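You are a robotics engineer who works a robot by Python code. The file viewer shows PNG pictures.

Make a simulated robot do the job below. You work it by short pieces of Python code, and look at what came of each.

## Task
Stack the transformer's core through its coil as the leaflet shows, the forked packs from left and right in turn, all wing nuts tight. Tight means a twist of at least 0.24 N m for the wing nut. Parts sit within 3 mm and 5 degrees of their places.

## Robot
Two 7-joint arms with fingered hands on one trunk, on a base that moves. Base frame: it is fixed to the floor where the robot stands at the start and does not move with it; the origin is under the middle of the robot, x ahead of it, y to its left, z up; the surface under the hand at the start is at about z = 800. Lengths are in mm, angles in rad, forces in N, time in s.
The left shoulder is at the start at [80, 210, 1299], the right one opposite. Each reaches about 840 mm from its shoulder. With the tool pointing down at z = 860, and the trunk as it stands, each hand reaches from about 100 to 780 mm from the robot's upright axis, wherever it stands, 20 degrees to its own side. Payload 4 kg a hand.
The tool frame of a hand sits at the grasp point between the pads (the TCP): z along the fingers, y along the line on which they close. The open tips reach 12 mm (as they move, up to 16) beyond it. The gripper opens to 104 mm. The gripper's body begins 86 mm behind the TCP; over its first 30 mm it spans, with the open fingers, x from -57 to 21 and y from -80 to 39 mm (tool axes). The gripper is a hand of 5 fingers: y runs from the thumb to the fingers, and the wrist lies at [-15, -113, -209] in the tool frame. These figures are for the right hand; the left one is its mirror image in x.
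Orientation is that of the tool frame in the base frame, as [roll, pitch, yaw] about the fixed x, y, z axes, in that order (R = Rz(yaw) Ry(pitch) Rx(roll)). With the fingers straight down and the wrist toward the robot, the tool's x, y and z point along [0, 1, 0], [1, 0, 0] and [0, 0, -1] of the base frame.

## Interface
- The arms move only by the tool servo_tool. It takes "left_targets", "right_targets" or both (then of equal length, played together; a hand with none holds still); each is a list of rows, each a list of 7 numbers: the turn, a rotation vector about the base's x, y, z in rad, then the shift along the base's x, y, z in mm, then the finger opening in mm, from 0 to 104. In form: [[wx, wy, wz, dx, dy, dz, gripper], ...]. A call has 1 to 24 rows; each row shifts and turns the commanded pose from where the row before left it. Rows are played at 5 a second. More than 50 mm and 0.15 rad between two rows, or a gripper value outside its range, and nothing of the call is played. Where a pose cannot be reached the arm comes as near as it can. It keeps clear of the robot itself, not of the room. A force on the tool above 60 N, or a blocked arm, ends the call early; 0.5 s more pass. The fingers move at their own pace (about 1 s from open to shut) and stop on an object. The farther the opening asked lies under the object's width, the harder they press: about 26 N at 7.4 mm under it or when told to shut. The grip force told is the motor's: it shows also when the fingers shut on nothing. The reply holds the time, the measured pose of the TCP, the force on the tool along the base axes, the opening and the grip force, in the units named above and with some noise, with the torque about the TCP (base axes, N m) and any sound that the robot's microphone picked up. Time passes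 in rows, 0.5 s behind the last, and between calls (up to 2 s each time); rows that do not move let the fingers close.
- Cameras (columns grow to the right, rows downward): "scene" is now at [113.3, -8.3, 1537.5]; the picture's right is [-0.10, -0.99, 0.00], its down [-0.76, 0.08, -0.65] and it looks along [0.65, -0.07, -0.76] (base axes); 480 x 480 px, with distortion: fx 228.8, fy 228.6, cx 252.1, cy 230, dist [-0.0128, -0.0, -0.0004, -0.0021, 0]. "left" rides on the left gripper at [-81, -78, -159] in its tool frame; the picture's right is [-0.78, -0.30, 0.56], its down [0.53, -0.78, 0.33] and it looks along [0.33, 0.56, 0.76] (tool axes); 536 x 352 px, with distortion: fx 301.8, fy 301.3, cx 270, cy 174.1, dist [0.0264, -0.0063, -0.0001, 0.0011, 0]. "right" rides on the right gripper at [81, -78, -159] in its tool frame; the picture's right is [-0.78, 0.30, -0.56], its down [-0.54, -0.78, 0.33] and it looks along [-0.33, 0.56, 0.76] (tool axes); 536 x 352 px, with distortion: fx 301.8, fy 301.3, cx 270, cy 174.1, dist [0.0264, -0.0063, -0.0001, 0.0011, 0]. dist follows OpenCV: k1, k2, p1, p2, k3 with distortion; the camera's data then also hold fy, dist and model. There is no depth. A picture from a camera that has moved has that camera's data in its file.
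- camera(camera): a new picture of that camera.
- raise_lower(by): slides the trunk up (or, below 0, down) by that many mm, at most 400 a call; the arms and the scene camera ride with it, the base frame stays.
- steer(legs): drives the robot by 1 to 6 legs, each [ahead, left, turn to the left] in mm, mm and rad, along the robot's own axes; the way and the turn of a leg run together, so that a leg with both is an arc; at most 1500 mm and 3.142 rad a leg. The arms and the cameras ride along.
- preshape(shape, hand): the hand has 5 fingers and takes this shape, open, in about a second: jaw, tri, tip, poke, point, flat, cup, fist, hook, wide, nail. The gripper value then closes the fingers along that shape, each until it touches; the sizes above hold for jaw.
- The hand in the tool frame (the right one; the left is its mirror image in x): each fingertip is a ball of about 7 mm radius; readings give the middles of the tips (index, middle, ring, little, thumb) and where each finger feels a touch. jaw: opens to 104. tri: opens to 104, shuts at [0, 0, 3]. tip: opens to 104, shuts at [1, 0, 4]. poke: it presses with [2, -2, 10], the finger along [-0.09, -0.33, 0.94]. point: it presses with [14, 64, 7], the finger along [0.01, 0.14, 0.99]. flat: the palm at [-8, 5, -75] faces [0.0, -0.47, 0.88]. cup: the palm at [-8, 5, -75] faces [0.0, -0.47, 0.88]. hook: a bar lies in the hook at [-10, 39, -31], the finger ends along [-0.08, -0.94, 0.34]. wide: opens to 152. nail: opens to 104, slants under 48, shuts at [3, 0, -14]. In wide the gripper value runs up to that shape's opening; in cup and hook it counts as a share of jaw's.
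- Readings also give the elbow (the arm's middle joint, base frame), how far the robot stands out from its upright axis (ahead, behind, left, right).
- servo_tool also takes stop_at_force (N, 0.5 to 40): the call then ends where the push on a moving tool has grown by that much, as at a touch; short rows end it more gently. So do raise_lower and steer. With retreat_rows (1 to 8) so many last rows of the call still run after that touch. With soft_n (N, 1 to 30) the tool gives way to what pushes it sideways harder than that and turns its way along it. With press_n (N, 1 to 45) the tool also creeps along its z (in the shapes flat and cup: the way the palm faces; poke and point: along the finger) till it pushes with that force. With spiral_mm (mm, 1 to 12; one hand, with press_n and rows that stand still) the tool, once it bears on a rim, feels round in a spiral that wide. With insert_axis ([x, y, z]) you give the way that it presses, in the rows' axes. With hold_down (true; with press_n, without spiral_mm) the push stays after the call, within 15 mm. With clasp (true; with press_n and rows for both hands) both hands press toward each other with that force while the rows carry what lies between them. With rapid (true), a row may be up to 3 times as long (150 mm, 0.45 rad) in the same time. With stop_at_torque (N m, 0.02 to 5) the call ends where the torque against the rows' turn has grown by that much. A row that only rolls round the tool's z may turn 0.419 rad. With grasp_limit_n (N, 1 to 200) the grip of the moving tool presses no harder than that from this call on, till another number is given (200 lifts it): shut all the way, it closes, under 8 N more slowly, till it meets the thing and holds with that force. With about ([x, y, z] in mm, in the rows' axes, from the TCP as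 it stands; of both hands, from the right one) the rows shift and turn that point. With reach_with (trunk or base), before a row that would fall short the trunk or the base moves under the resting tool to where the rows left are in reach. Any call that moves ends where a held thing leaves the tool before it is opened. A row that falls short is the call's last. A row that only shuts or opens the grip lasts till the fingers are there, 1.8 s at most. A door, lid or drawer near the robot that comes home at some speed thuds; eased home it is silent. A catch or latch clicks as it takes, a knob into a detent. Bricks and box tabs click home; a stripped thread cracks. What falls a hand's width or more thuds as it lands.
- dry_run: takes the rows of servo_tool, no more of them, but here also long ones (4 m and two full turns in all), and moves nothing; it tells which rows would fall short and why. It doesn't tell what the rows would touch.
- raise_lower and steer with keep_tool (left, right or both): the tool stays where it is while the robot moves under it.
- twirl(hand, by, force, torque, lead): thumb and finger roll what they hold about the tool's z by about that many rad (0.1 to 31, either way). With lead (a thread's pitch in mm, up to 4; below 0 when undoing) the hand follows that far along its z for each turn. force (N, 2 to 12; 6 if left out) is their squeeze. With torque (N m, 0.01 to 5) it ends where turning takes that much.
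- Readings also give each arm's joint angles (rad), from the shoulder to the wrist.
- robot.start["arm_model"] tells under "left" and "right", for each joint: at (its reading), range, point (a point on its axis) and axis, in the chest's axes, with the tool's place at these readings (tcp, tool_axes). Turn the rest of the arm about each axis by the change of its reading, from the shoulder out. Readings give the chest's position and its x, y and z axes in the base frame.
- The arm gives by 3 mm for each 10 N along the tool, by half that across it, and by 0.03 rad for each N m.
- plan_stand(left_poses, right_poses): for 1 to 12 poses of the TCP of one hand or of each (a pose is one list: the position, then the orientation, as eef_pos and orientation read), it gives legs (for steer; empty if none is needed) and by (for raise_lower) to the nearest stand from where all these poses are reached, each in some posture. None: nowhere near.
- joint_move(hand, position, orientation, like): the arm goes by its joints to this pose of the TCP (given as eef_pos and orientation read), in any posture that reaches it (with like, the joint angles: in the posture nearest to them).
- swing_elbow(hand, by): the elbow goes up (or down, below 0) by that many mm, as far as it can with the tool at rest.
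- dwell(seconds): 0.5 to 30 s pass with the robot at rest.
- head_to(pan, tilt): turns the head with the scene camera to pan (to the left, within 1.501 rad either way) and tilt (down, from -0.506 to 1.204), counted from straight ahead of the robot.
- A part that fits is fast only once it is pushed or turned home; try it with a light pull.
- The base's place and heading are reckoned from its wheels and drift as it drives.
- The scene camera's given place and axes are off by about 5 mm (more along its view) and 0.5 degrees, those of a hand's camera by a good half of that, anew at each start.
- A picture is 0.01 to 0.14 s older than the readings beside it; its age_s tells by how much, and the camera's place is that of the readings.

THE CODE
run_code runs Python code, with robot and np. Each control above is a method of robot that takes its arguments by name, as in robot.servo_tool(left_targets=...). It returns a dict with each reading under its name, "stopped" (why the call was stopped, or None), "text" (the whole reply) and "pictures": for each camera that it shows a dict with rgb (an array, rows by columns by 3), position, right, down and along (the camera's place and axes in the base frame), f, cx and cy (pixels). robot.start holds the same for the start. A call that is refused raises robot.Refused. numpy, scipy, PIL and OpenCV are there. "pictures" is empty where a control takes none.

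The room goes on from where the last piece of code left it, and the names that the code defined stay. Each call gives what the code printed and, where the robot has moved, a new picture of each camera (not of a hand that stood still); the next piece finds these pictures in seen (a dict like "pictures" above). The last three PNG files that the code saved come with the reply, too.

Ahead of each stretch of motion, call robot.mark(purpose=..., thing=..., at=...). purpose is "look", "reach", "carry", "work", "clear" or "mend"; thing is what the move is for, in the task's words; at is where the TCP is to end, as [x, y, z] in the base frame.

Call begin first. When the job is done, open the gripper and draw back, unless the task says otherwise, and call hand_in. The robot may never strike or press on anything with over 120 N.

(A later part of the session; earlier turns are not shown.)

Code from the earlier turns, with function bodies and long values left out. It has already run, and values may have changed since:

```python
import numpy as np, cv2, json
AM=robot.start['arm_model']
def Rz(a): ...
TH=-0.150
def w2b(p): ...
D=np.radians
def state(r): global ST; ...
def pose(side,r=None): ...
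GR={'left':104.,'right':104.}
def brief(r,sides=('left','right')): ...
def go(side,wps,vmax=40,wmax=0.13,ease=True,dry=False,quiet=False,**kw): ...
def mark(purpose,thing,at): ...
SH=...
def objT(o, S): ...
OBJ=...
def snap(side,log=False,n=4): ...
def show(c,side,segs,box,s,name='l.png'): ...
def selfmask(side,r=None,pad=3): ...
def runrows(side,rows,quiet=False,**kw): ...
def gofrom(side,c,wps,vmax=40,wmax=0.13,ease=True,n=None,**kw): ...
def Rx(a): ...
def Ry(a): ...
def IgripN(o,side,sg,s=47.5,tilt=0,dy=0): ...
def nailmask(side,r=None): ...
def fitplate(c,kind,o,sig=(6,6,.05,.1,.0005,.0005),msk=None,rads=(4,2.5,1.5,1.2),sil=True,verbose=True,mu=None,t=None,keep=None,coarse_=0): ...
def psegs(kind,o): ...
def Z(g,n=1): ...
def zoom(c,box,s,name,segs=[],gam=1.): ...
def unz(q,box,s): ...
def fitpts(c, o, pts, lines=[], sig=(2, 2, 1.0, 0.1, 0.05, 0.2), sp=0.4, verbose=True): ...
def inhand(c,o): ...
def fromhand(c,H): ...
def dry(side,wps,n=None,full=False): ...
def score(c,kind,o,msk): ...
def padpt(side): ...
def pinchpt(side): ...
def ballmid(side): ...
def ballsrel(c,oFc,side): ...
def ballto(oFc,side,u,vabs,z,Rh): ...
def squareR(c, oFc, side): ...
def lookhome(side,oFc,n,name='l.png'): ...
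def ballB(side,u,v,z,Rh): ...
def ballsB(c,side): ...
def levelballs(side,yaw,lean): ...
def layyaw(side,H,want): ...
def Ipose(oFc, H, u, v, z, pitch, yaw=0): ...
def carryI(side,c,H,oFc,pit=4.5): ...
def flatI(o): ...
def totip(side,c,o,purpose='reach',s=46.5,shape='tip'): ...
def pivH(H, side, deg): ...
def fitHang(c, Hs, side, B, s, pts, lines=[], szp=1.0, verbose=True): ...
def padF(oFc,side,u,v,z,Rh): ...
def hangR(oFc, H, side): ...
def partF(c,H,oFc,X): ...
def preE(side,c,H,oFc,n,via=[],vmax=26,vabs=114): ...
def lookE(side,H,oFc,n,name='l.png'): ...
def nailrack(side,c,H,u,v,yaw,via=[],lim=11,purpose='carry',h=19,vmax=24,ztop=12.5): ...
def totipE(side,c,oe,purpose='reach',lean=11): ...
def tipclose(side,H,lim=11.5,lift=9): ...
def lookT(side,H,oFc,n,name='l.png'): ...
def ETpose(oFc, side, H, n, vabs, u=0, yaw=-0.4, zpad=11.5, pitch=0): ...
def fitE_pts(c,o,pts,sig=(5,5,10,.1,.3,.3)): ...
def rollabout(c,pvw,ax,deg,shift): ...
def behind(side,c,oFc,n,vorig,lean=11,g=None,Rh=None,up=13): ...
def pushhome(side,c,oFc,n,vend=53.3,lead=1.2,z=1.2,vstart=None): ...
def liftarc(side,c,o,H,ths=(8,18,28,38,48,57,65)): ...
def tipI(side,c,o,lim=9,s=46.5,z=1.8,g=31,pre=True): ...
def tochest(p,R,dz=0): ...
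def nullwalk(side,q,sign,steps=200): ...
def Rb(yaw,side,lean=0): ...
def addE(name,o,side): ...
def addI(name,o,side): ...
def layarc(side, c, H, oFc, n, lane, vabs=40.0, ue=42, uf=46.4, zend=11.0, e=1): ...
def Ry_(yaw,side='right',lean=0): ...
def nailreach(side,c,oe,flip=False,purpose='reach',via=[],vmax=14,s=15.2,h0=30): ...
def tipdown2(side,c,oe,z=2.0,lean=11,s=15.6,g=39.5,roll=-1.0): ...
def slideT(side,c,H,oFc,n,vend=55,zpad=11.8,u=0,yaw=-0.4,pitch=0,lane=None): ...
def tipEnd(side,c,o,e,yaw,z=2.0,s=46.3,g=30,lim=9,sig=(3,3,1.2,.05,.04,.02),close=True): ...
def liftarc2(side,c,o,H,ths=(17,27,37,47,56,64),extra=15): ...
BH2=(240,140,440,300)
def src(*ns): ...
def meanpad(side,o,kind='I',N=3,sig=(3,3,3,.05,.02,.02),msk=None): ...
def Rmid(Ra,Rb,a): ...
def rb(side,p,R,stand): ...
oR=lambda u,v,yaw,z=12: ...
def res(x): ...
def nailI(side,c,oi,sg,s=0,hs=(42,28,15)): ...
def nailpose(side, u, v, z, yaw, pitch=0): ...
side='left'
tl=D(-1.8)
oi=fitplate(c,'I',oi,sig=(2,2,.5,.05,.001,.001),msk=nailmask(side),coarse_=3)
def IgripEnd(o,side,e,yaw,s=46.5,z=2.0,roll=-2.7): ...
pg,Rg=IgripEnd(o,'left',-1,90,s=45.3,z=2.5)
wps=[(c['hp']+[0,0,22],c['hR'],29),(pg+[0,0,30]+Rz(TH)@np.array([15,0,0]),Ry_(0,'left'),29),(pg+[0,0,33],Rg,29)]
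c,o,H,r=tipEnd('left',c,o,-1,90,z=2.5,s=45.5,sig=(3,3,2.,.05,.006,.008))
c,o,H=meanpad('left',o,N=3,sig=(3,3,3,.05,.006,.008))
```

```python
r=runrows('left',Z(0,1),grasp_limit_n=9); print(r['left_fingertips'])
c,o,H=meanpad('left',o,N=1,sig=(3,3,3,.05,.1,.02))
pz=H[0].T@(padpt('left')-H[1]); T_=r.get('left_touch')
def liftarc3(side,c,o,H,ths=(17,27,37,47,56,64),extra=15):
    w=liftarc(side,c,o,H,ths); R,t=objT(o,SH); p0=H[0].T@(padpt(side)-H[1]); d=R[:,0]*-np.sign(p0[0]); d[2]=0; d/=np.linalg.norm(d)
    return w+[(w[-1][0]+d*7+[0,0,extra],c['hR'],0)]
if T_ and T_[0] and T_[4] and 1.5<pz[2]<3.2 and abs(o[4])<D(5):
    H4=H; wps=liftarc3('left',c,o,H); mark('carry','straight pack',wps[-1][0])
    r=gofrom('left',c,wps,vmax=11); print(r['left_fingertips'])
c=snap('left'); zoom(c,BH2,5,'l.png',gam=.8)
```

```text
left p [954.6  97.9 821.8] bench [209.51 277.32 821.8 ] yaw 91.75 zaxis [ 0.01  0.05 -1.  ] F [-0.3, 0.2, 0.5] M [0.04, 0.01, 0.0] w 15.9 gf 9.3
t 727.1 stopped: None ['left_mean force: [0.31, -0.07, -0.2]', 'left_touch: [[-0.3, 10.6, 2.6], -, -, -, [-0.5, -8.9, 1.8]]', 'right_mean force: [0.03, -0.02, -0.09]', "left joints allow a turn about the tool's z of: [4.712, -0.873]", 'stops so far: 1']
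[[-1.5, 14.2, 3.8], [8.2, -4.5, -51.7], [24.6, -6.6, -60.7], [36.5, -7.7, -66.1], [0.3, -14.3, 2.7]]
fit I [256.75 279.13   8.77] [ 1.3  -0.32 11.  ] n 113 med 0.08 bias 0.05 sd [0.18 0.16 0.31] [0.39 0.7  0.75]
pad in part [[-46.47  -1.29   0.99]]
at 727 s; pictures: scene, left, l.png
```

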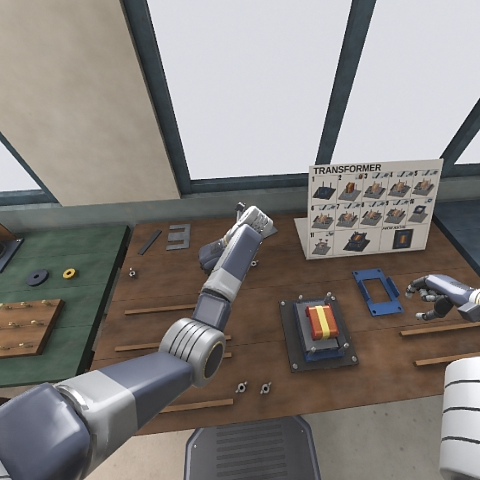

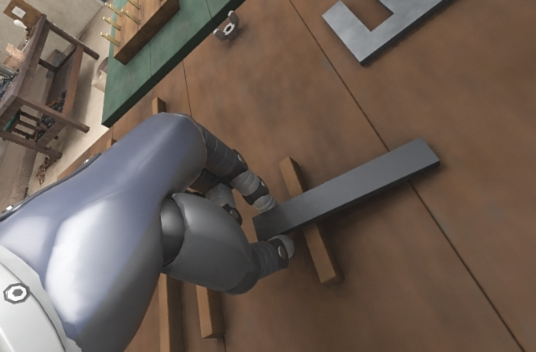

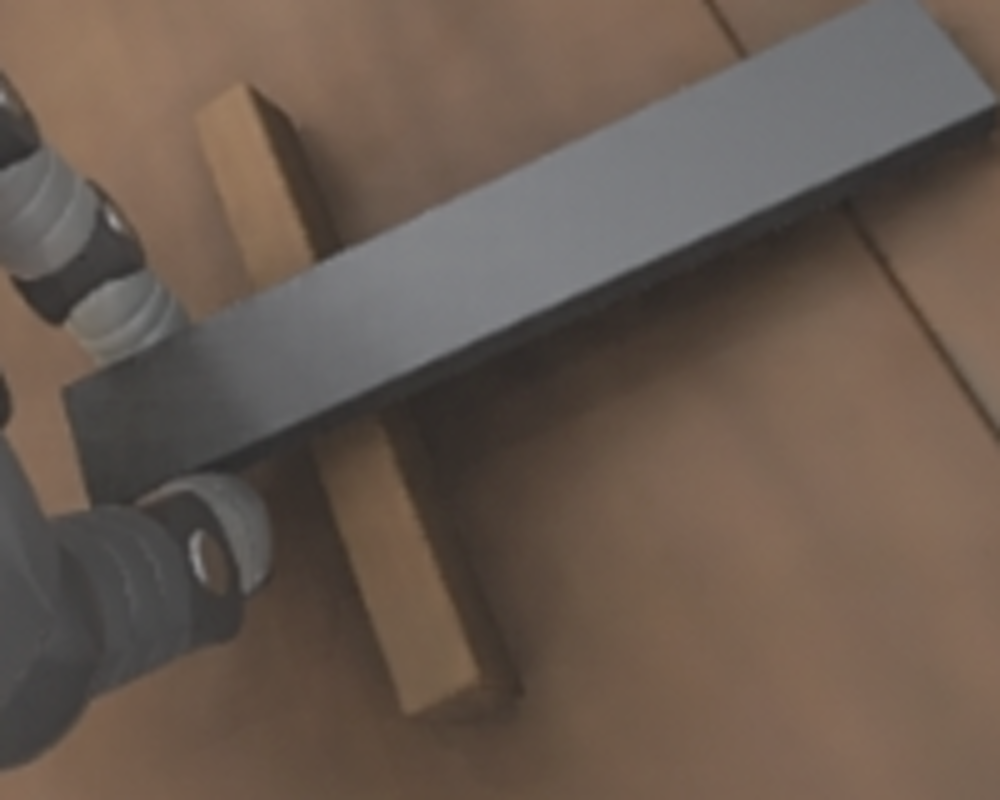

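```python
c,o,H=meanpad('left',o,N=4,sig=(3,3,3,.05,.1,.02))
print(c['raw'].keys())
show(c,'left',psegs('I',o),(220,170,340,290),9)
```

```text
fit I [256.81 279.08   8.82] [ 1.38 -0.39 11.17] n 114 med 0.07 bias 0.04 sd [0.18 0.16 0.3 ] [0.39 0.67 0.75]
pad in part [[-46.44  -1.26   1.05]
 [-46.42  -1.32   1.15]
 [-46.4   -1.51   1.33]
 [-46.52  -1.19   0.79]]
dict_keys(['position', 'right', 'down', 'along', 'f', 'cx', 'cy', 'fy', 'dist', 'model', 'age_s', 'rgb'])
at 727 s; pictures: l.png
```

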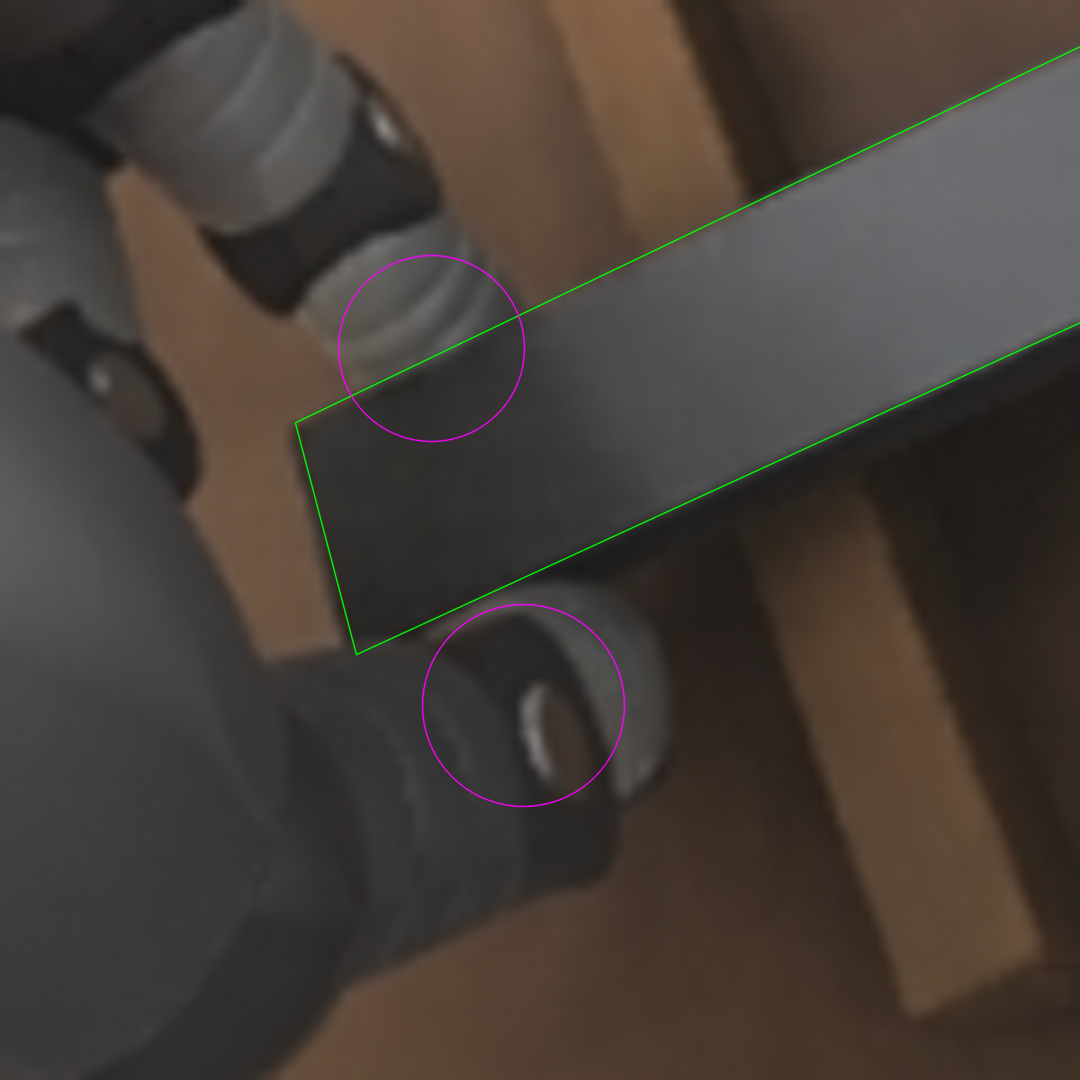

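```python
H4=H; wps=liftarc3('left',c,o,H); mark('carry','straight pack',wps[-1][0])
r=gofrom('left',c,wps,vmax=11); print(r['left_fingertips'])
c=snap('left'); zoom(c,BH2,5,'l.png',gam=.8)
```

```text
left p [995.2  92.5 885.6] bench [250.46 278.05 885.6 ] yaw 91.75 zaxis [ 0.01  0.05 -1.  ] F [0.0, 0.5, -0.3] M [-0.02, -0.01, 0.03] w 0.0 gf 1.5
t 729.4 stopped: stopped in row 10 (left hand): the held thing left the tool; the commanded pose is now the measured one ["left joints allow a turn about the tool's z of: [4.189, -0.524]", 'stops so far: 1', 'stopped in row 10 (left hand): the held thing left the tool; the commanded pose is now the measured one']
[[-0.7, 7.2, 4.7], [7.5, -3.6, -47.4], [25.1, -7.1, -56.3], [35.7, -8.6, -61.0], [-0.4, -5.8, 2.8]]
at 729 s; pictures: scene, left, l.png
```

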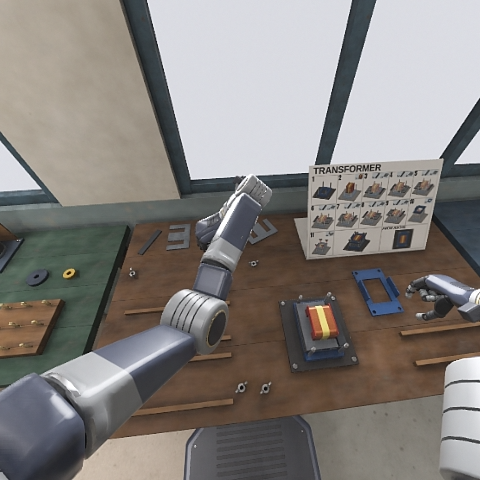

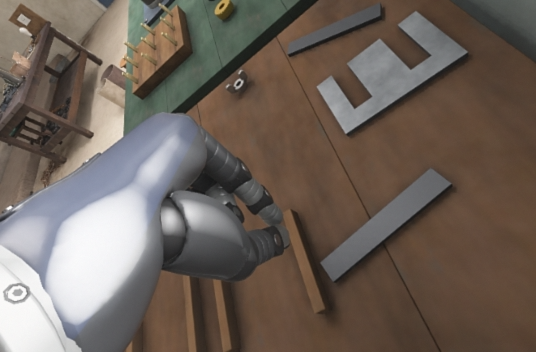

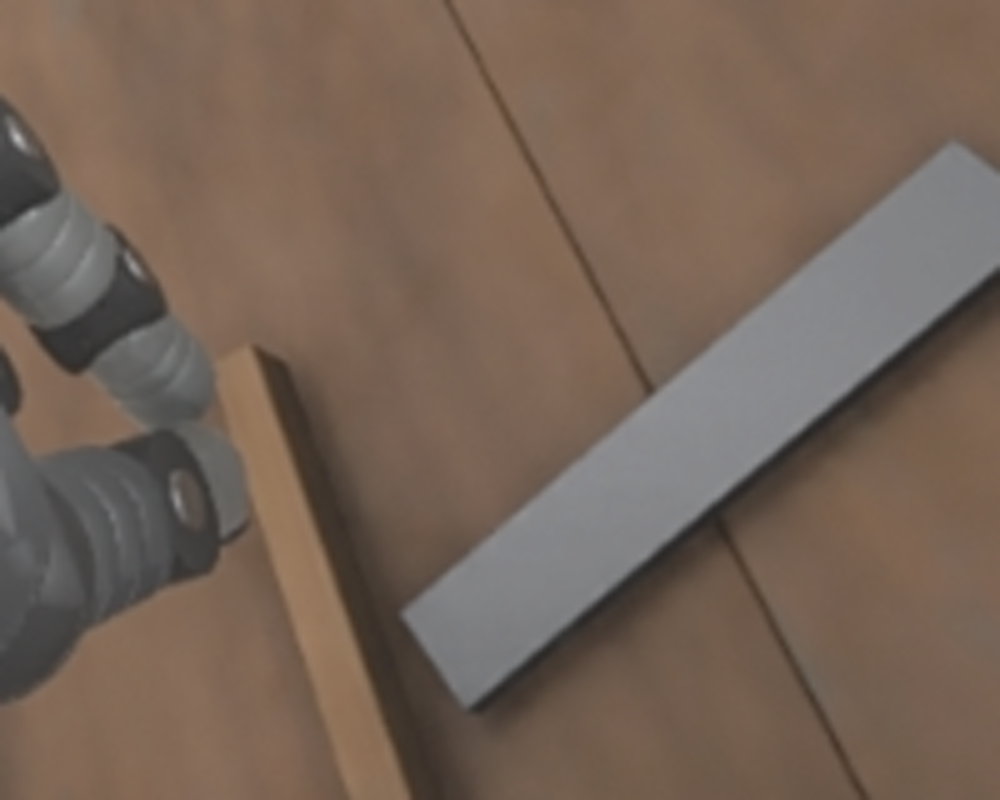

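```python
print(w2b(np.array(ST['chest position'])),ST['left_joint angles'],AM['left']['range'])
pts=[((-57.15,9.5,6),unz((402,614),BH2,5)),((-57.15,-9.5,6),unz((468,709),BH2,5)),((57.15,9.5,6),unz((952,141),BH2,5))]
oi=fitpts(c,[297,275,-1,D(10),0,0],pts,sig=(30,30,.01,1,.0001,.0001))
oi=fitplate(c,'I',oi,sig=(3,3,3,.05,.001,.001),msk=selfmask('left'))
o5=fitplate(c,'I',np.array([321.6,520,-1,D(-26),0,0]),sig=(5,5,2,.05,.001,.001),msk=selfmask('left'),coarse_=8)
oe4=fitplate(c,'E',OBJ['E4'][1],sig=(5,5,2,.05,.001,.001),msk=selfmask('left'),coarse_=8)
show(c,'left',psegs('I',oi)+psegs('I',o5)+psegs('E',oe4),(136,0,536,352),3)
for sg in (1,-1):
    pg,Rg=IgripN(flatI(oi),'left',sg,s=-13*sg); print(sg,w2b(pg),np.degrees(np.arctan2(Rg[1,1],Rg[0,1])-TH)); dry('left',[(pg+[0,0,55],Rg,29),(pg,Rg,29)])
```

```text
[-300.53  203.78 1214.  ] [-0.6, 0.974, 0.197, 0.742, -0.833, -1.977, 1.871] [[-1.8675, 1.8675], [-1.15192, 2.16421], [-2.56563, 2.56563], [0.03491, 2.56563], [-2.86234, 2.86234], [-2.00713, 2.00713], [-3.00197, 3.00197]]
fit [299.6  274.73  -1.  ] [14.77 -0.   -0.  ] res [-0.7  0.1 -0.6  0.9  0.7 -1.2]
fit I [299.4  274.79  -0.61] [14.6  0.   0. ] n 113 med 0.06 bias -0.03 sd [0.08 0.14 0.37] [0.07 0.06 0.06]
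fit I [328.75 516.18  -0.79] [-25.28   0.    -0.  ] n 67 med 0.05 bias 0.11 sd [0.44 2.25 1.74] [0.22 0.06 0.06]
fit E [366.43 389.3   -1.73] [91.98  0.01 -0.01] n 224 med 0.05 bias -0.02 sd [0.05 0.17 0.19] [0.07 0.05 0.05]
1 [287.3  271.64 792.5 ] 104.60015521633767
left hand would fall short: row 1, 2 (row 1: joint 4 at its end (1 is at the shoulder); short by 4.0 mm and 0.017 rad; the last pose is in reach with the trunk moved by -100.0 mm; with reach_with the robot looks for a place from which the rows are in reach)
-1 [286.33 271.39 792.5 ] -75.39984478366233
every row is in reach
at 729 s; pictures: scene, l.png
```

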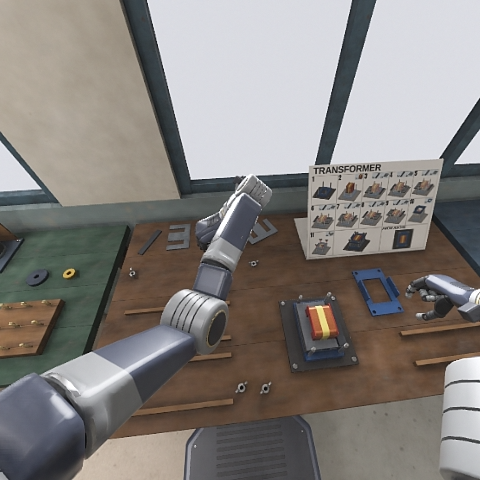

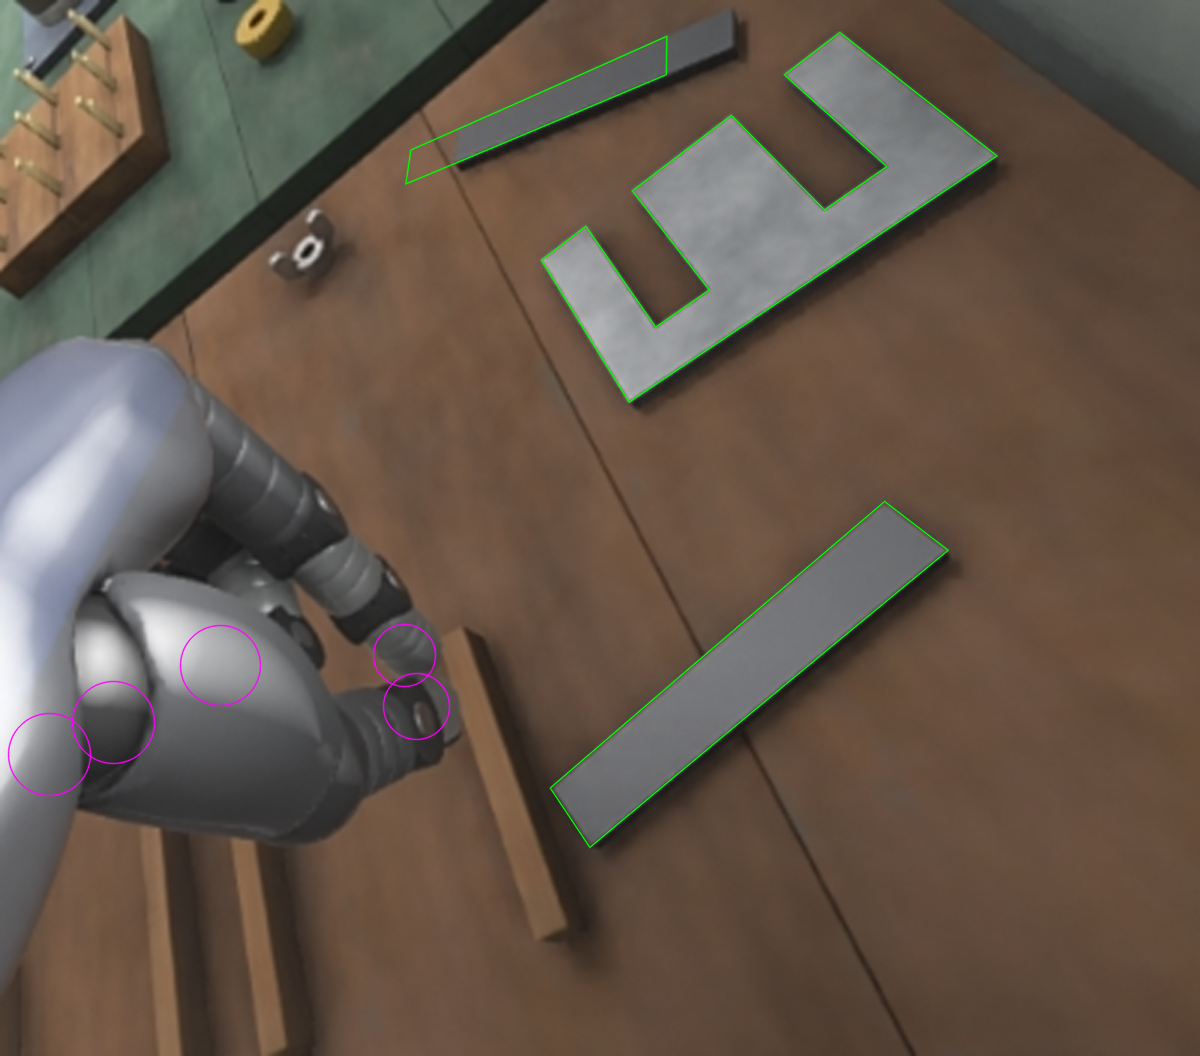

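```python
side='left'
def nailT(oi,sg,s,tilt=-1.0,lean=0):
    pg,Rg=IgripN(flatI(oi),side,sg,s=s,tilt=D(tilt)); pw=pg+Rg@pinchpt(side); Rg=Rg@Ry(D(lean)); return pw-Rg@pinchpt(side),Rg
for lean in (6,-6):
    pg,Rg=nailT(oi,1,-10.5,lean=lean); print(lean,Rz(-TH)@Rg[:,2])
lean=6 if (Rz(-TH)@nailT(oi,1,-10.5,lean=6)[1][:,2])[0]>0 else -6
pg,Rg=nailT(oi,1,-10.5,lean=lean)
dry('left',[(pg+[0,0,55],Rg,29),(pg,Rg,29),(pg+[0,0,15],Rg,29)])
```

```text
6 [-0.11 -0.01 -0.99]
-6 [ 0.1   0.04 -0.99]
left hand would fall short: row 2, 3 (row 2: joint 4 at its end (1 is at the shoulder); short by 35.0 mm and 0.0 rad; the last pose is in reach with the trunk moved by -50.0 mm; with reach_with the robot looks for a place from which the rows are in reach)
at 729 s; pictures: scene
```

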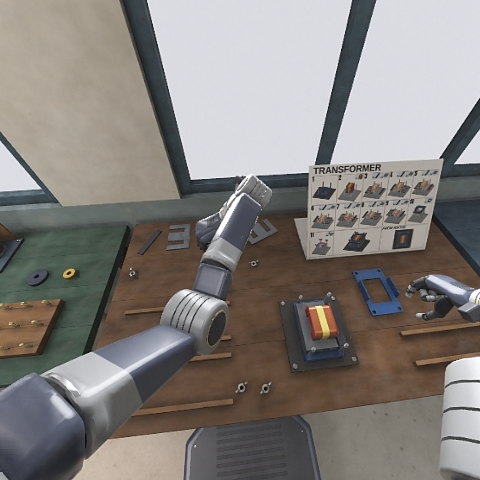

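```python
lean=-4
pg,Rg=nailT(oi,1,-10.5,lean=lean); mark('mend','straight pack',pg)
print(rb('left',pg,Rg,(-300,204,.012,-160)))
r=go('left',[(pg+[0,0,55+70],Rg,30)],vmax=22,quiet=True)
r=state(robot.raise_lower(by=-70,keep_tool='right')); brief(r)
r=state(robot.preshape(shape='nail',hand='left')); GR['left']=104
dry('left',[(pg,Rg,29),(pg+[0,0,15],Rg,29)]); print(r['left_joint angles'],r['right_joint angles'])
c=snap('left'); oi=fitplate(c,'I',oi,sig=(4,4,1,.05,.001,.001),msk=nailmask('left'),coarse_=4)
show(c,'left',psegs('I',oi),(136,60,536,352),3)
```

```text
ok(0.14)
left p [1032.9   81.5  850.3] bench [289.38 272.81 850.3 ] yaw 104.59 zaxis [ 0.07  0.02 -1.  ] F [0.0, 0.1, -0.5] M [0.0, -0.02, 0.01] w 30.2 gf 0.1
right p [ 684.2 -378.4  885.6] bench [  13.32 -234.04  885.6 ] yaw -0.69 zaxis [ 0.04  0.18 -0.98] F [-0.1, 0.1, 0.3] M [0.02, 0.0, 0.02] w 38.9 gf 0.0
t 732.3 stopped: None ['stops so far: 1']
every row is in reach
[-0.529, 1.239, 0.255, 0.361, -0.82, -1.936, 2.161] [-0.96, -1.159, 1.623, 1.929, 1.534, -1.168, -0.253]
fit I [299.91 275.57  -0.84] [14.74  0.01  0.  ] n 105 med 0.08 bias -0.05 sd [0.17 0.36 0.95] [0.08 0.06 0.06]
at 734 s; pictures: scene, left, l.png
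```

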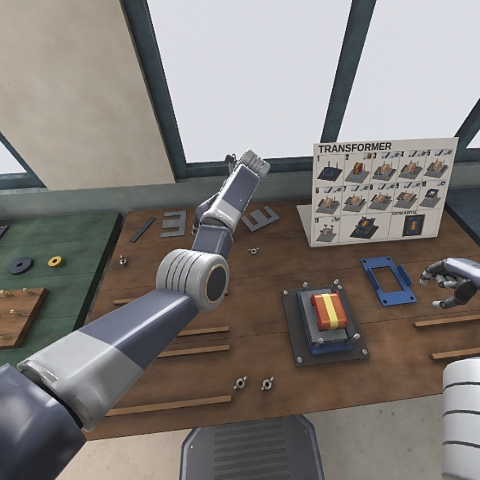

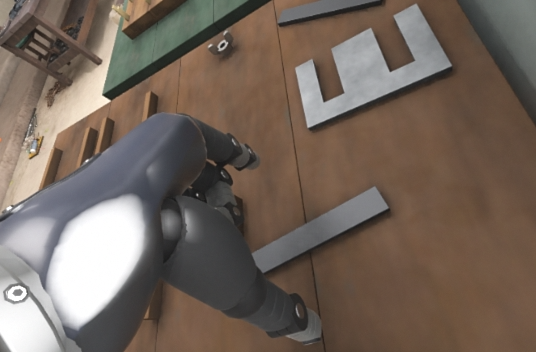

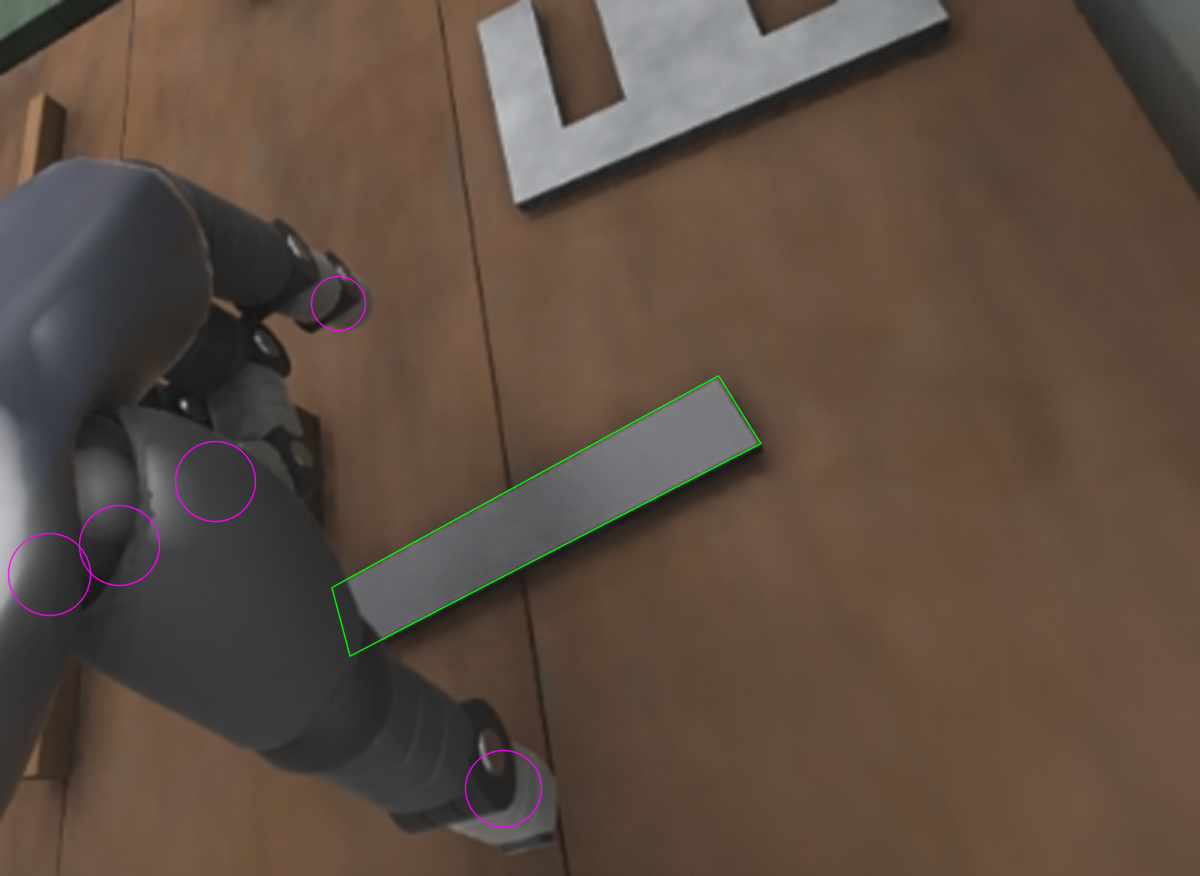

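```python
def nailend(side,c,oi,sg,s,lean,hs=(40,27,15),tilt=-1.0):
    pg,Rg=nailT(oi,sg,s,tilt=tilt,lean=lean)
    r=gofrom(side,c,[(pg+[0,0,h],Rg,29) for h in hs],vmax=9,quiet=True)
    if abs(r[side+'_gripper_width']-29)>3: r=runrows(side,Z(29,1),quiet=True)
    c=snap(side); oi=fitplate(c,'I',oi,sig=(2,2,.5,.05,.001,.001),msk=nailmask(side),coarse_=3)
    pg,Rg=nailT(oi,sg,s,tilt=tilt,lean=lean)
    r=gofrom(side,c,[(pg+[0,0,3.0],Rg,29)],vmax=7,quiet=True)
    r=runrows(side,Z(29,3),press_n=3.5,quiet=True); print('down',w2b(pose(side)[0]),r[side+'_ft_force'],r.get(side+'_touch'))
    for k in range(3):
        r=runrows(side,Z(0,3 if k==0 else 2),press_n=3.5,grasp_limit_n=6.5,quiet=True)
        print(' shut',r[side+'_gripper_width'],r[side+'_gripper_force'],r[side+'_ft_force'],r.get(side+'_touch'),r['stopped'])
        if r[side+'_gripper_force']>5: break
    return oi,r,(r[side+'_gripper_force']>4.5 and r[side+'_gripper_width']>8)
oi,r,ok=nailend('left',c,oi,1,-10.5,-4)
if ok:
    p,R=pose('left'); pb=w2b(p+R@pinchpt('left')); du=(245.3-pb[0])/6; dv=(279-pb[1])/6; dy=(D(-2)-oi[3])/6
    rows=[[0,0,0,0,0,4,0],[0,0,0,0,0,6,0],[0,0,0,0,0,5,0]]+[[0,0,dy,*(Rz(TH)@[du,dv,0]),0]]*6+[[0,0,0,0,0,-1.0,0]]
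    r=runrows('left',[[float(x) for x in q] for q in rows])
    if not r['stopped']: r=runrows('left',Z(29,1),quiet=True)
c=snap('left'); zoom(c,(136,60,536,352),3,'l.png',gam=.8)
```

```text
fit I [299.8  274.99  -0.86] [14.7   0.01  0.01] n 82 med 0.07 bias -0.07 sd [0.12 0.23 0.48] [0.12 0.06 0.06]
down [292.04 274.63 793.  ] [0.6, 0.5, 1.7] [None, None, None, None, [3.2, -24.2, -8.0]]
 shut 14.3 5.9 [-0.8, -1.3, 4.1] [[-1.2, 8.4, -10.0], None, None, None, [-0.4, -9.4, -10.7]] None
left p [992.1  94.7 807.2] bench [247.07 279.76 807.2 ] yaw 88.31 zaxis [ 0.07  0.   -1.  ] F [0.1, 0.0, 2.3] M [-0.04, -0.03, -0.03] w 14.0 gf 6.2
t 743.8 stopped: None ['left_touch: [[0.2, 8.9, -9.3], -, -, -, [-0.2, -9.8, -7.8]]', "left joints allow a turn about the tool's z of: [4.538, -1.047]", 'stops so far: 1']
at 745 s; pictures: scene, left, l.png
```

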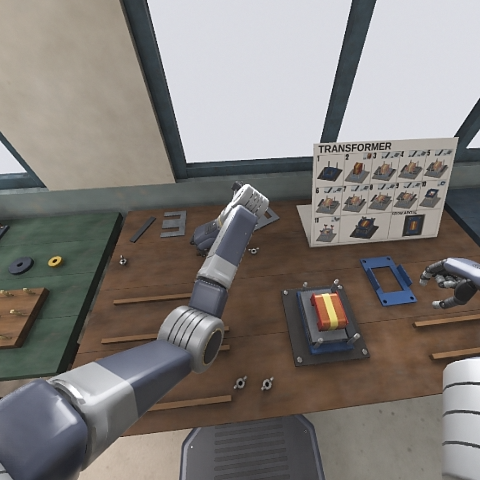

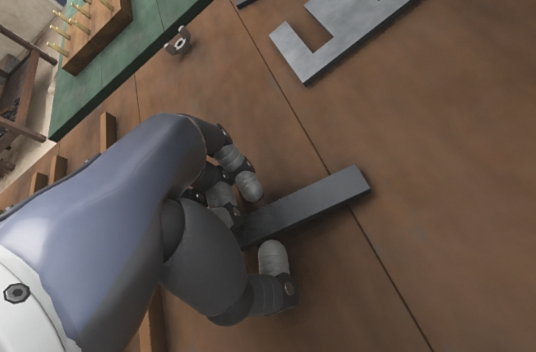

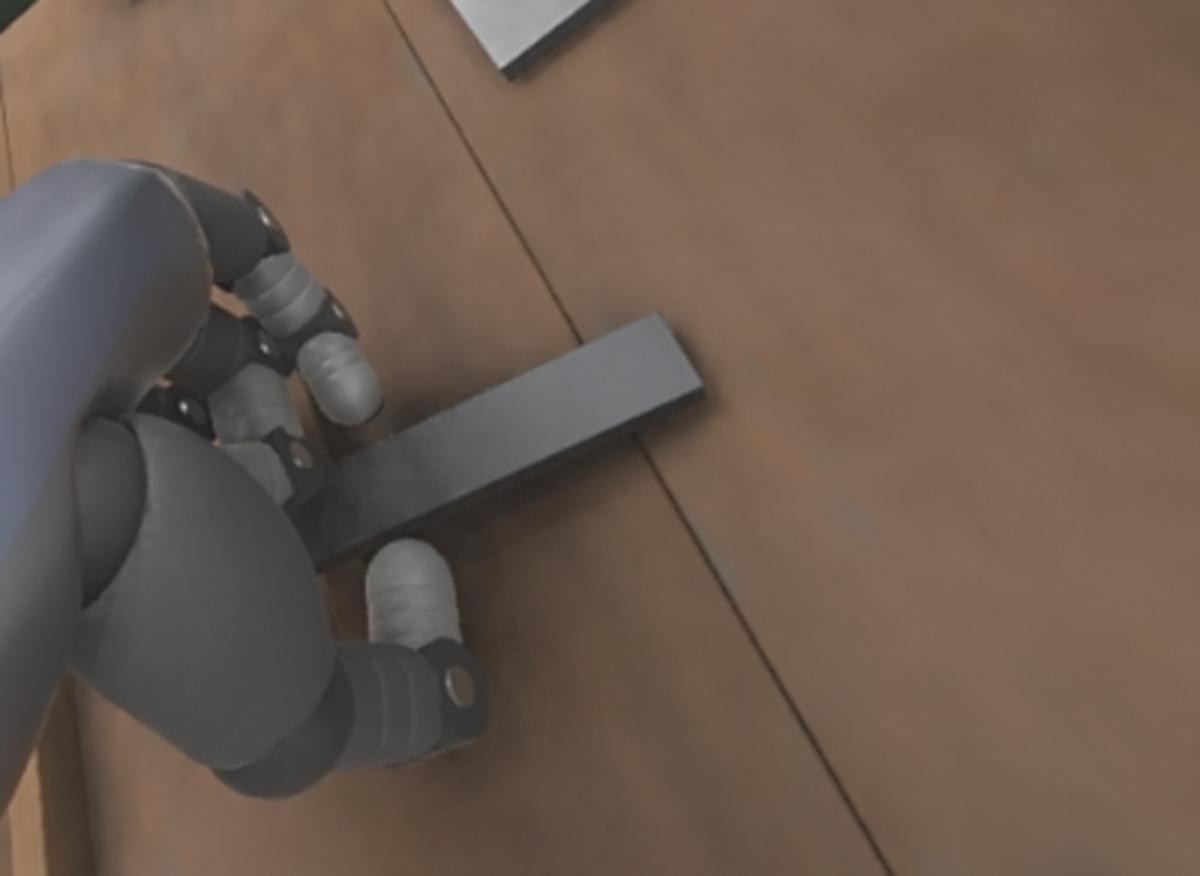

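```python
o=fitplate(c,'I',np.array([256,279,8.5,D(-2),0,D(10.2)]),sig=(5,5,1.,.1,.005,.005),msk=nailmask('left'),coarse_=6)
pg,Rg=IgripEnd(o,'left',-1,90,s=46.3,z=3.4)
mark('reach','straight pack',pg)
r=gofrom('left',c,[(c['hp']+[0,0,20],c['hR'],29),(pg+[0,0,33],Rg,29)],vmax=18,quiet=True)
r=state(robot.preshape(shape='tip',hand='left')); GR['left']=104
c=snap('left'); o=fitplate(c,'I',o,sig=(4,4,2.5,.1,.01,.01),msk=selfmask('left'),coarse_=6)
c,o,H,r=tipEnd('left',c,o,-1,90,z=3.4,s=46.3,sig=(3,3,2.,.05,.006,.008))
c,o,H=meanpad('left',o,N=3,sig=(3,3,3,.05,.006,.008))
show(c,'left',psegs('I',o),(200,110,480,280),4); print(r['left_joint angles'])
```

```text
fit I [252.99 277.77   8.41] [-1.7   0.01 10.26] n 75 med 0.09 bias -0.02 sd [0.1  0.47 0.91] [0.19 0.27 0.28]
fit I [253.73 277.56   9.57] [-1.35 -0.05 10.43] n 122 med 0.07 bias -0.06 sd [0.12 0.14 0.3 ] [0.23 0.48 0.51]
fit I [252.95 276.91   9.11] [-1.37 -0.12 10.45] n 122 med 0.1 bias -0.04 sd [0.1  0.15 0.3 ] [0.21 0.31 0.42]
down None None
fit I [253.75 279.3    7.71] [-1.4  -0.14 10.46] n 126 med 0.08 bias 0.06 sd [0.11 0.13 0.24] [0.21 0.31 0.41]
pad in I [-47.47  -0.66   4.86] thumb 4.8 index 4.7
fit I [253.67 279.64   8.49] [-1.46 -0.03 10.47] n 123 med 0.1 bias 0.01 sd [0.11 0.14 0.26] [0.21 0.3  0.41]
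pad in I [-45.85   0.45   3.69] thumb 3.7 index 3.5
fit I [253.67 279.67   8.34] [-1.33 -0.23 10.65] n 123 med 0.1 bias 0.06 sd [0.11 0.13 0.25] [0.21 0.31 0.41]
pad in part [[-45.88   0.44   3.81]
 [-45.89   0.46   3.67]
 [-45.89   0.49   3.69]]
[-0.942, 0.934, 0.798, 1.047, -1.326, -1.854, 1.625]
at 752 s; pictures: scene, left, l.png
```

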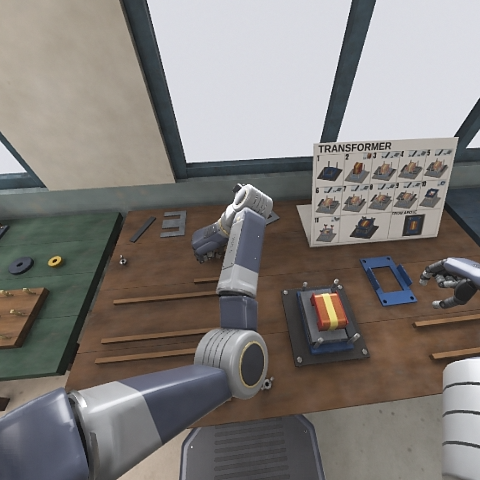

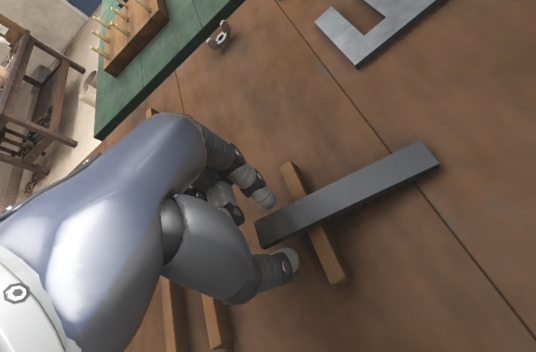

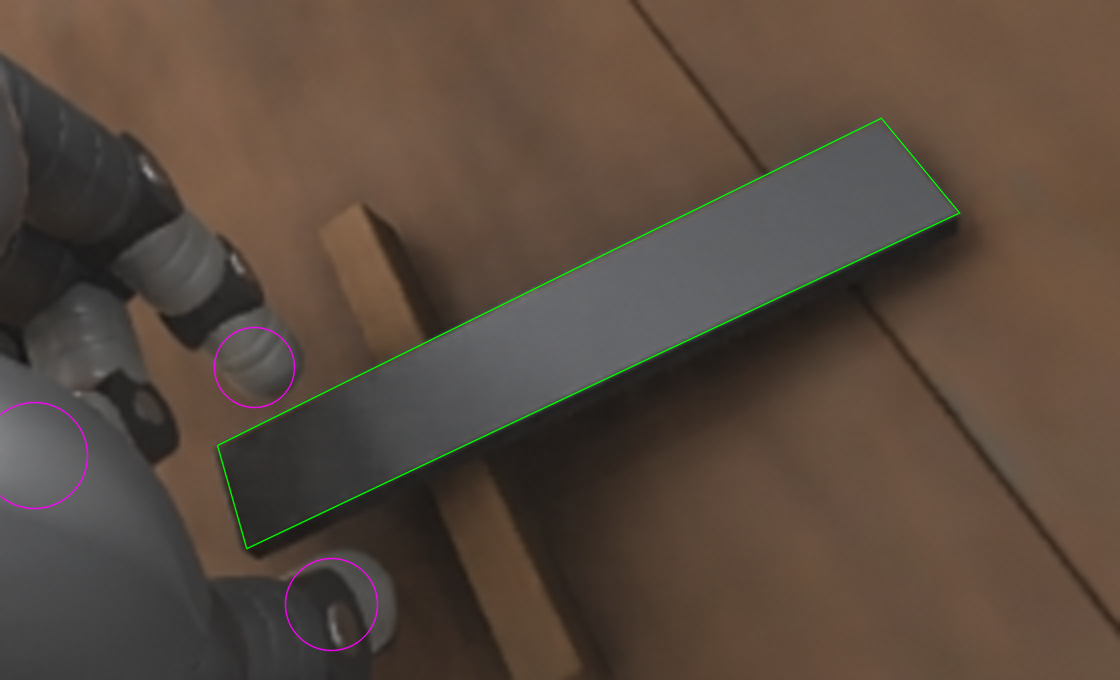

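```python
r=runrows('left',Z(0,1),grasp_limit_n=9); print(r['left_fingertips'])
c,o,H=meanpad('left',o,N=2,sig=(3,3,3,.05,.1,.02))
pz=H[0].T@(padpt('left')-H[1]); T_=r.get('left_touch')
def trackI(c,H,side,dth,sig=(1.5,1.5,1.5,.03,.08,.06)):
    best=None; m=selfmask(side)
    for a in (dth-4,dth-2,dth,dth+2,dth+4):
        Hh=pivH(H,side,a)
        try: oo=fitplate(c,'I',fromhand(c,Hh),sig=sig,msk=m,verbose=False,rads=(4,2.5,1.5,1.2))
        except Exception: continue
        s=score(c,'I',oo,m)
        if best is None or s>best[0]: best=(s,oo)
    oo=best[1]; Hn=inhand(c,oo)
    print('score',round(best[0],1),'contact in I',Hn[0].T@(np.array([0,.5,3.9])-Hn[1]),'pad',Hn[0].T@(padpt(side)-Hn[1]),'long',Hn[0][:,0],'ang',np.degrees(np.arcsin(Hn[0][2,0])).round(1),'width',Hn[0][:,1])
    return oo,Hn
if T_ and T_[0] and T_[4] and 2.0<pz[2]<4.3 and abs(o[4])<D(5):
    print('contact in I',H[0].T@(np.array([0,.5,3.9])-H[1]),H[0][:,1])
    H4=H; th0=np.degrees(o[5]); wps=liftarc3('left',c,o,H,ths=(16,22)); mark('carry','straight pack',liftarc3('left',c,o,H)[-1][0])
    r=gofrom('left',c,wps[:-1],vmax=8); print(r['left_fingertips'])
    c=snap('left'); o,H=trackI(c,H,'left',-(22-th0))
show(c,'left',psegs('I',o),(200,110,480,280),4)
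```

```text
left p [954.5 101.7 824. ] bench [208.84 281.07 824.  ] yaw 88.61 zaxis [ 0.01  0.04 -1.  ] F [0.0, 0.2, 0.0] M [-0.01, 0.0, -0.01] w 15.3 gf 8.9
t 753.1 stopped: None ['left_mean force: [-0.01, -0.03, 0.04]', 'left_touch: [[-0.8, 9.9, 3.8], -, -, -, [0.3, -9.5, 2.3]]', 'right_mean force: [0.0, 0.11, 0.27]', "left joints allow a turn about the tool's z of: [5.061, -1.222]", 'stops so far: 1']
[[-1.1, 14.4, 3.8], [8.5, -4.0, -51.9], [24.5, -6.5, -61.3], [36.0, -7.5, -66.0], [-0.6, -15.3, 3.0]]
fit I [254.2  280.12   8.59] [-2.17  0.14 11.18] n 111 med 0.09 bias 0.07 sd [0.18 0.15 0.31] [0.38 0.72 0.78]
pad in part [[-46.36  -0.53   2.79]
 [-46.44  -0.52   2.69]]
contact in I [-47.84  -0.03   2.02] [-0.01  1.    0.04]
left p [961.1 100.2 843.3] bench [215.59 280.57 843.3 ] yaw 88.61 zaxis [ 0.01  0.04 -1.  ] F [0.1, 0.1, 0.1] M [0.04, 0.01, 0.02] w 15.3 gf 8.8
t 754.3 stopped: None ['left_touch: [[-1.0, 9.7, 3.9], -, -, -, [-0.1, -9.1, 2.8]]', "left joints allow a turn about the tool's z of: [3.142, -1.222]", 'stops so far: 1']
[[-1.1, 14.4, 3.8], [9.5, -2.5, -59.3], [25.0, -4.8, -64.8], [37.6, -5.1, -70.9], [-0.6, -15.3, 3.0]]
score 67.4 contact in I [-47.73  -0.09   2.2 ] pad [-46.48  -0.58   3.13] long [-0.92 -0.04  0.38] ang 22.4 width [-0.02  1.    0.05]
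at 754 s; pictures: scene, left, l.png
```

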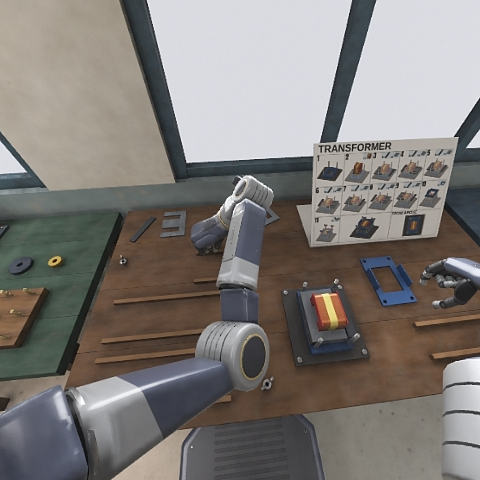

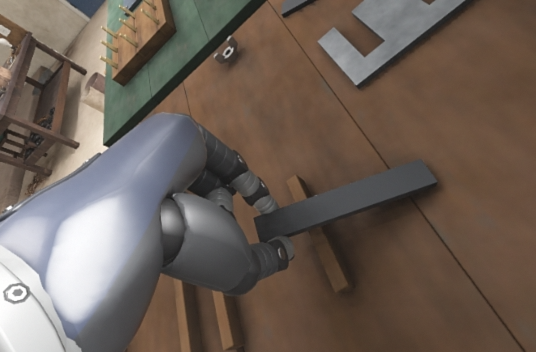

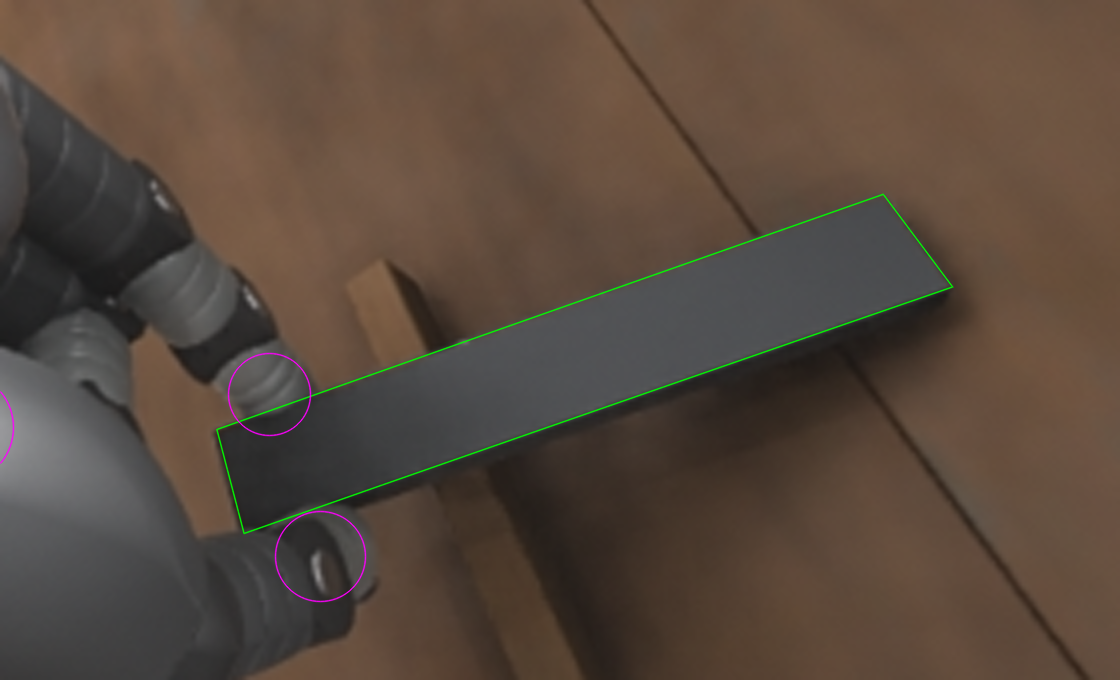

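```python
th0=22.4
wps=liftarc3('left',c,o,H,ths=(30,38))
r=gofrom('left',c,wps[:-1],vmax=8); print(r['left_fingertips'])
c=snap('left'); o,H=trackI(c,H,'left',-(38-th0))
cz=(H[0].T@(np.array([0,.5,3.9])-H[1]))
if not r['stopped'] and 1.5<cz[2]<3.6 and abs(H[0][2,1]-.045)<.06 and abs(cz[0])<49:
    wps=liftarc3('left',c,o,H,ths=(47,56,64))
    r=gofrom('left',c,wps,vmax=9); print(r['left_fingertips'])
    c=snap('left')
    if not r['stopped']: o,H=trackI(c,H,'left',-(65-38))
show(c,'left',psegs('I',o),(220,130,480,300),4)
```

```text
left p [974.8  97.6 867.4] bench [229.53 280.04 867.4 ] yaw 88.6 zaxis [ 0.01  0.04 -1.  ] F [0.1, -0.6, -1.3] M [-0.01, 0.05, 0.03] w 15.2 gf 8.6
t 755.7 stopped: None ['left_touch: [[-0.7, 10.2, 3.6], -, -, -, [-0.5, -9.1, 2.7]]', "left joints allow a turn about the tool's z of: [4.538, -1.222]", 'stops so far: 1']
[[-1.1, 14.4, 3.8], [9.5, -2.5, -59.3], [25.1, -5.3, -66.0], [37.6, -5.1, -70.9], [-0.6, -15.3, 3.0]]
score 69.0 contact in I [-47.77  -0.22   2.38] pad [-46.81  -0.71   3.59] long [-0.79 -0.05  0.61] ang 37.6 width [-0.02  1.    0.06]
left p [1017.2   89.4  911.4] bench [272.68 278.27 911.4 ] yaw 88.61 zaxis [ 0.01  0.04 -1.  ] F [-0.3, 0.1, -1.4] M [-0.01, 0.03, 0.0] w 15.4 gf 8.5
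t 758.0 stopped: None ['left_touch: [[-0.8, 9.9, 3.8], -, -, -, [-0.9, -8.7, 3.0]]', "left joints allow a turn about the tool's z of: [3.84, -0.349]", 'stops so far: 1']
[[-1.1, 14.4, 3.8], [9.5, -2.5, -59.3], [25.2, -3.7, -65.5], [37.6, -5.1, -70.9], [-0.9, -15.3, 2.9]]
score 8.9 contact in I [-44.85   1.07   0.29] pad [-44.59   0.65   1.85] long [-0.4  -0.03  0.91] ang 66.1 width [-0.06  1.    0.01]
at 758 s; pictures: scene, left, l.png
```

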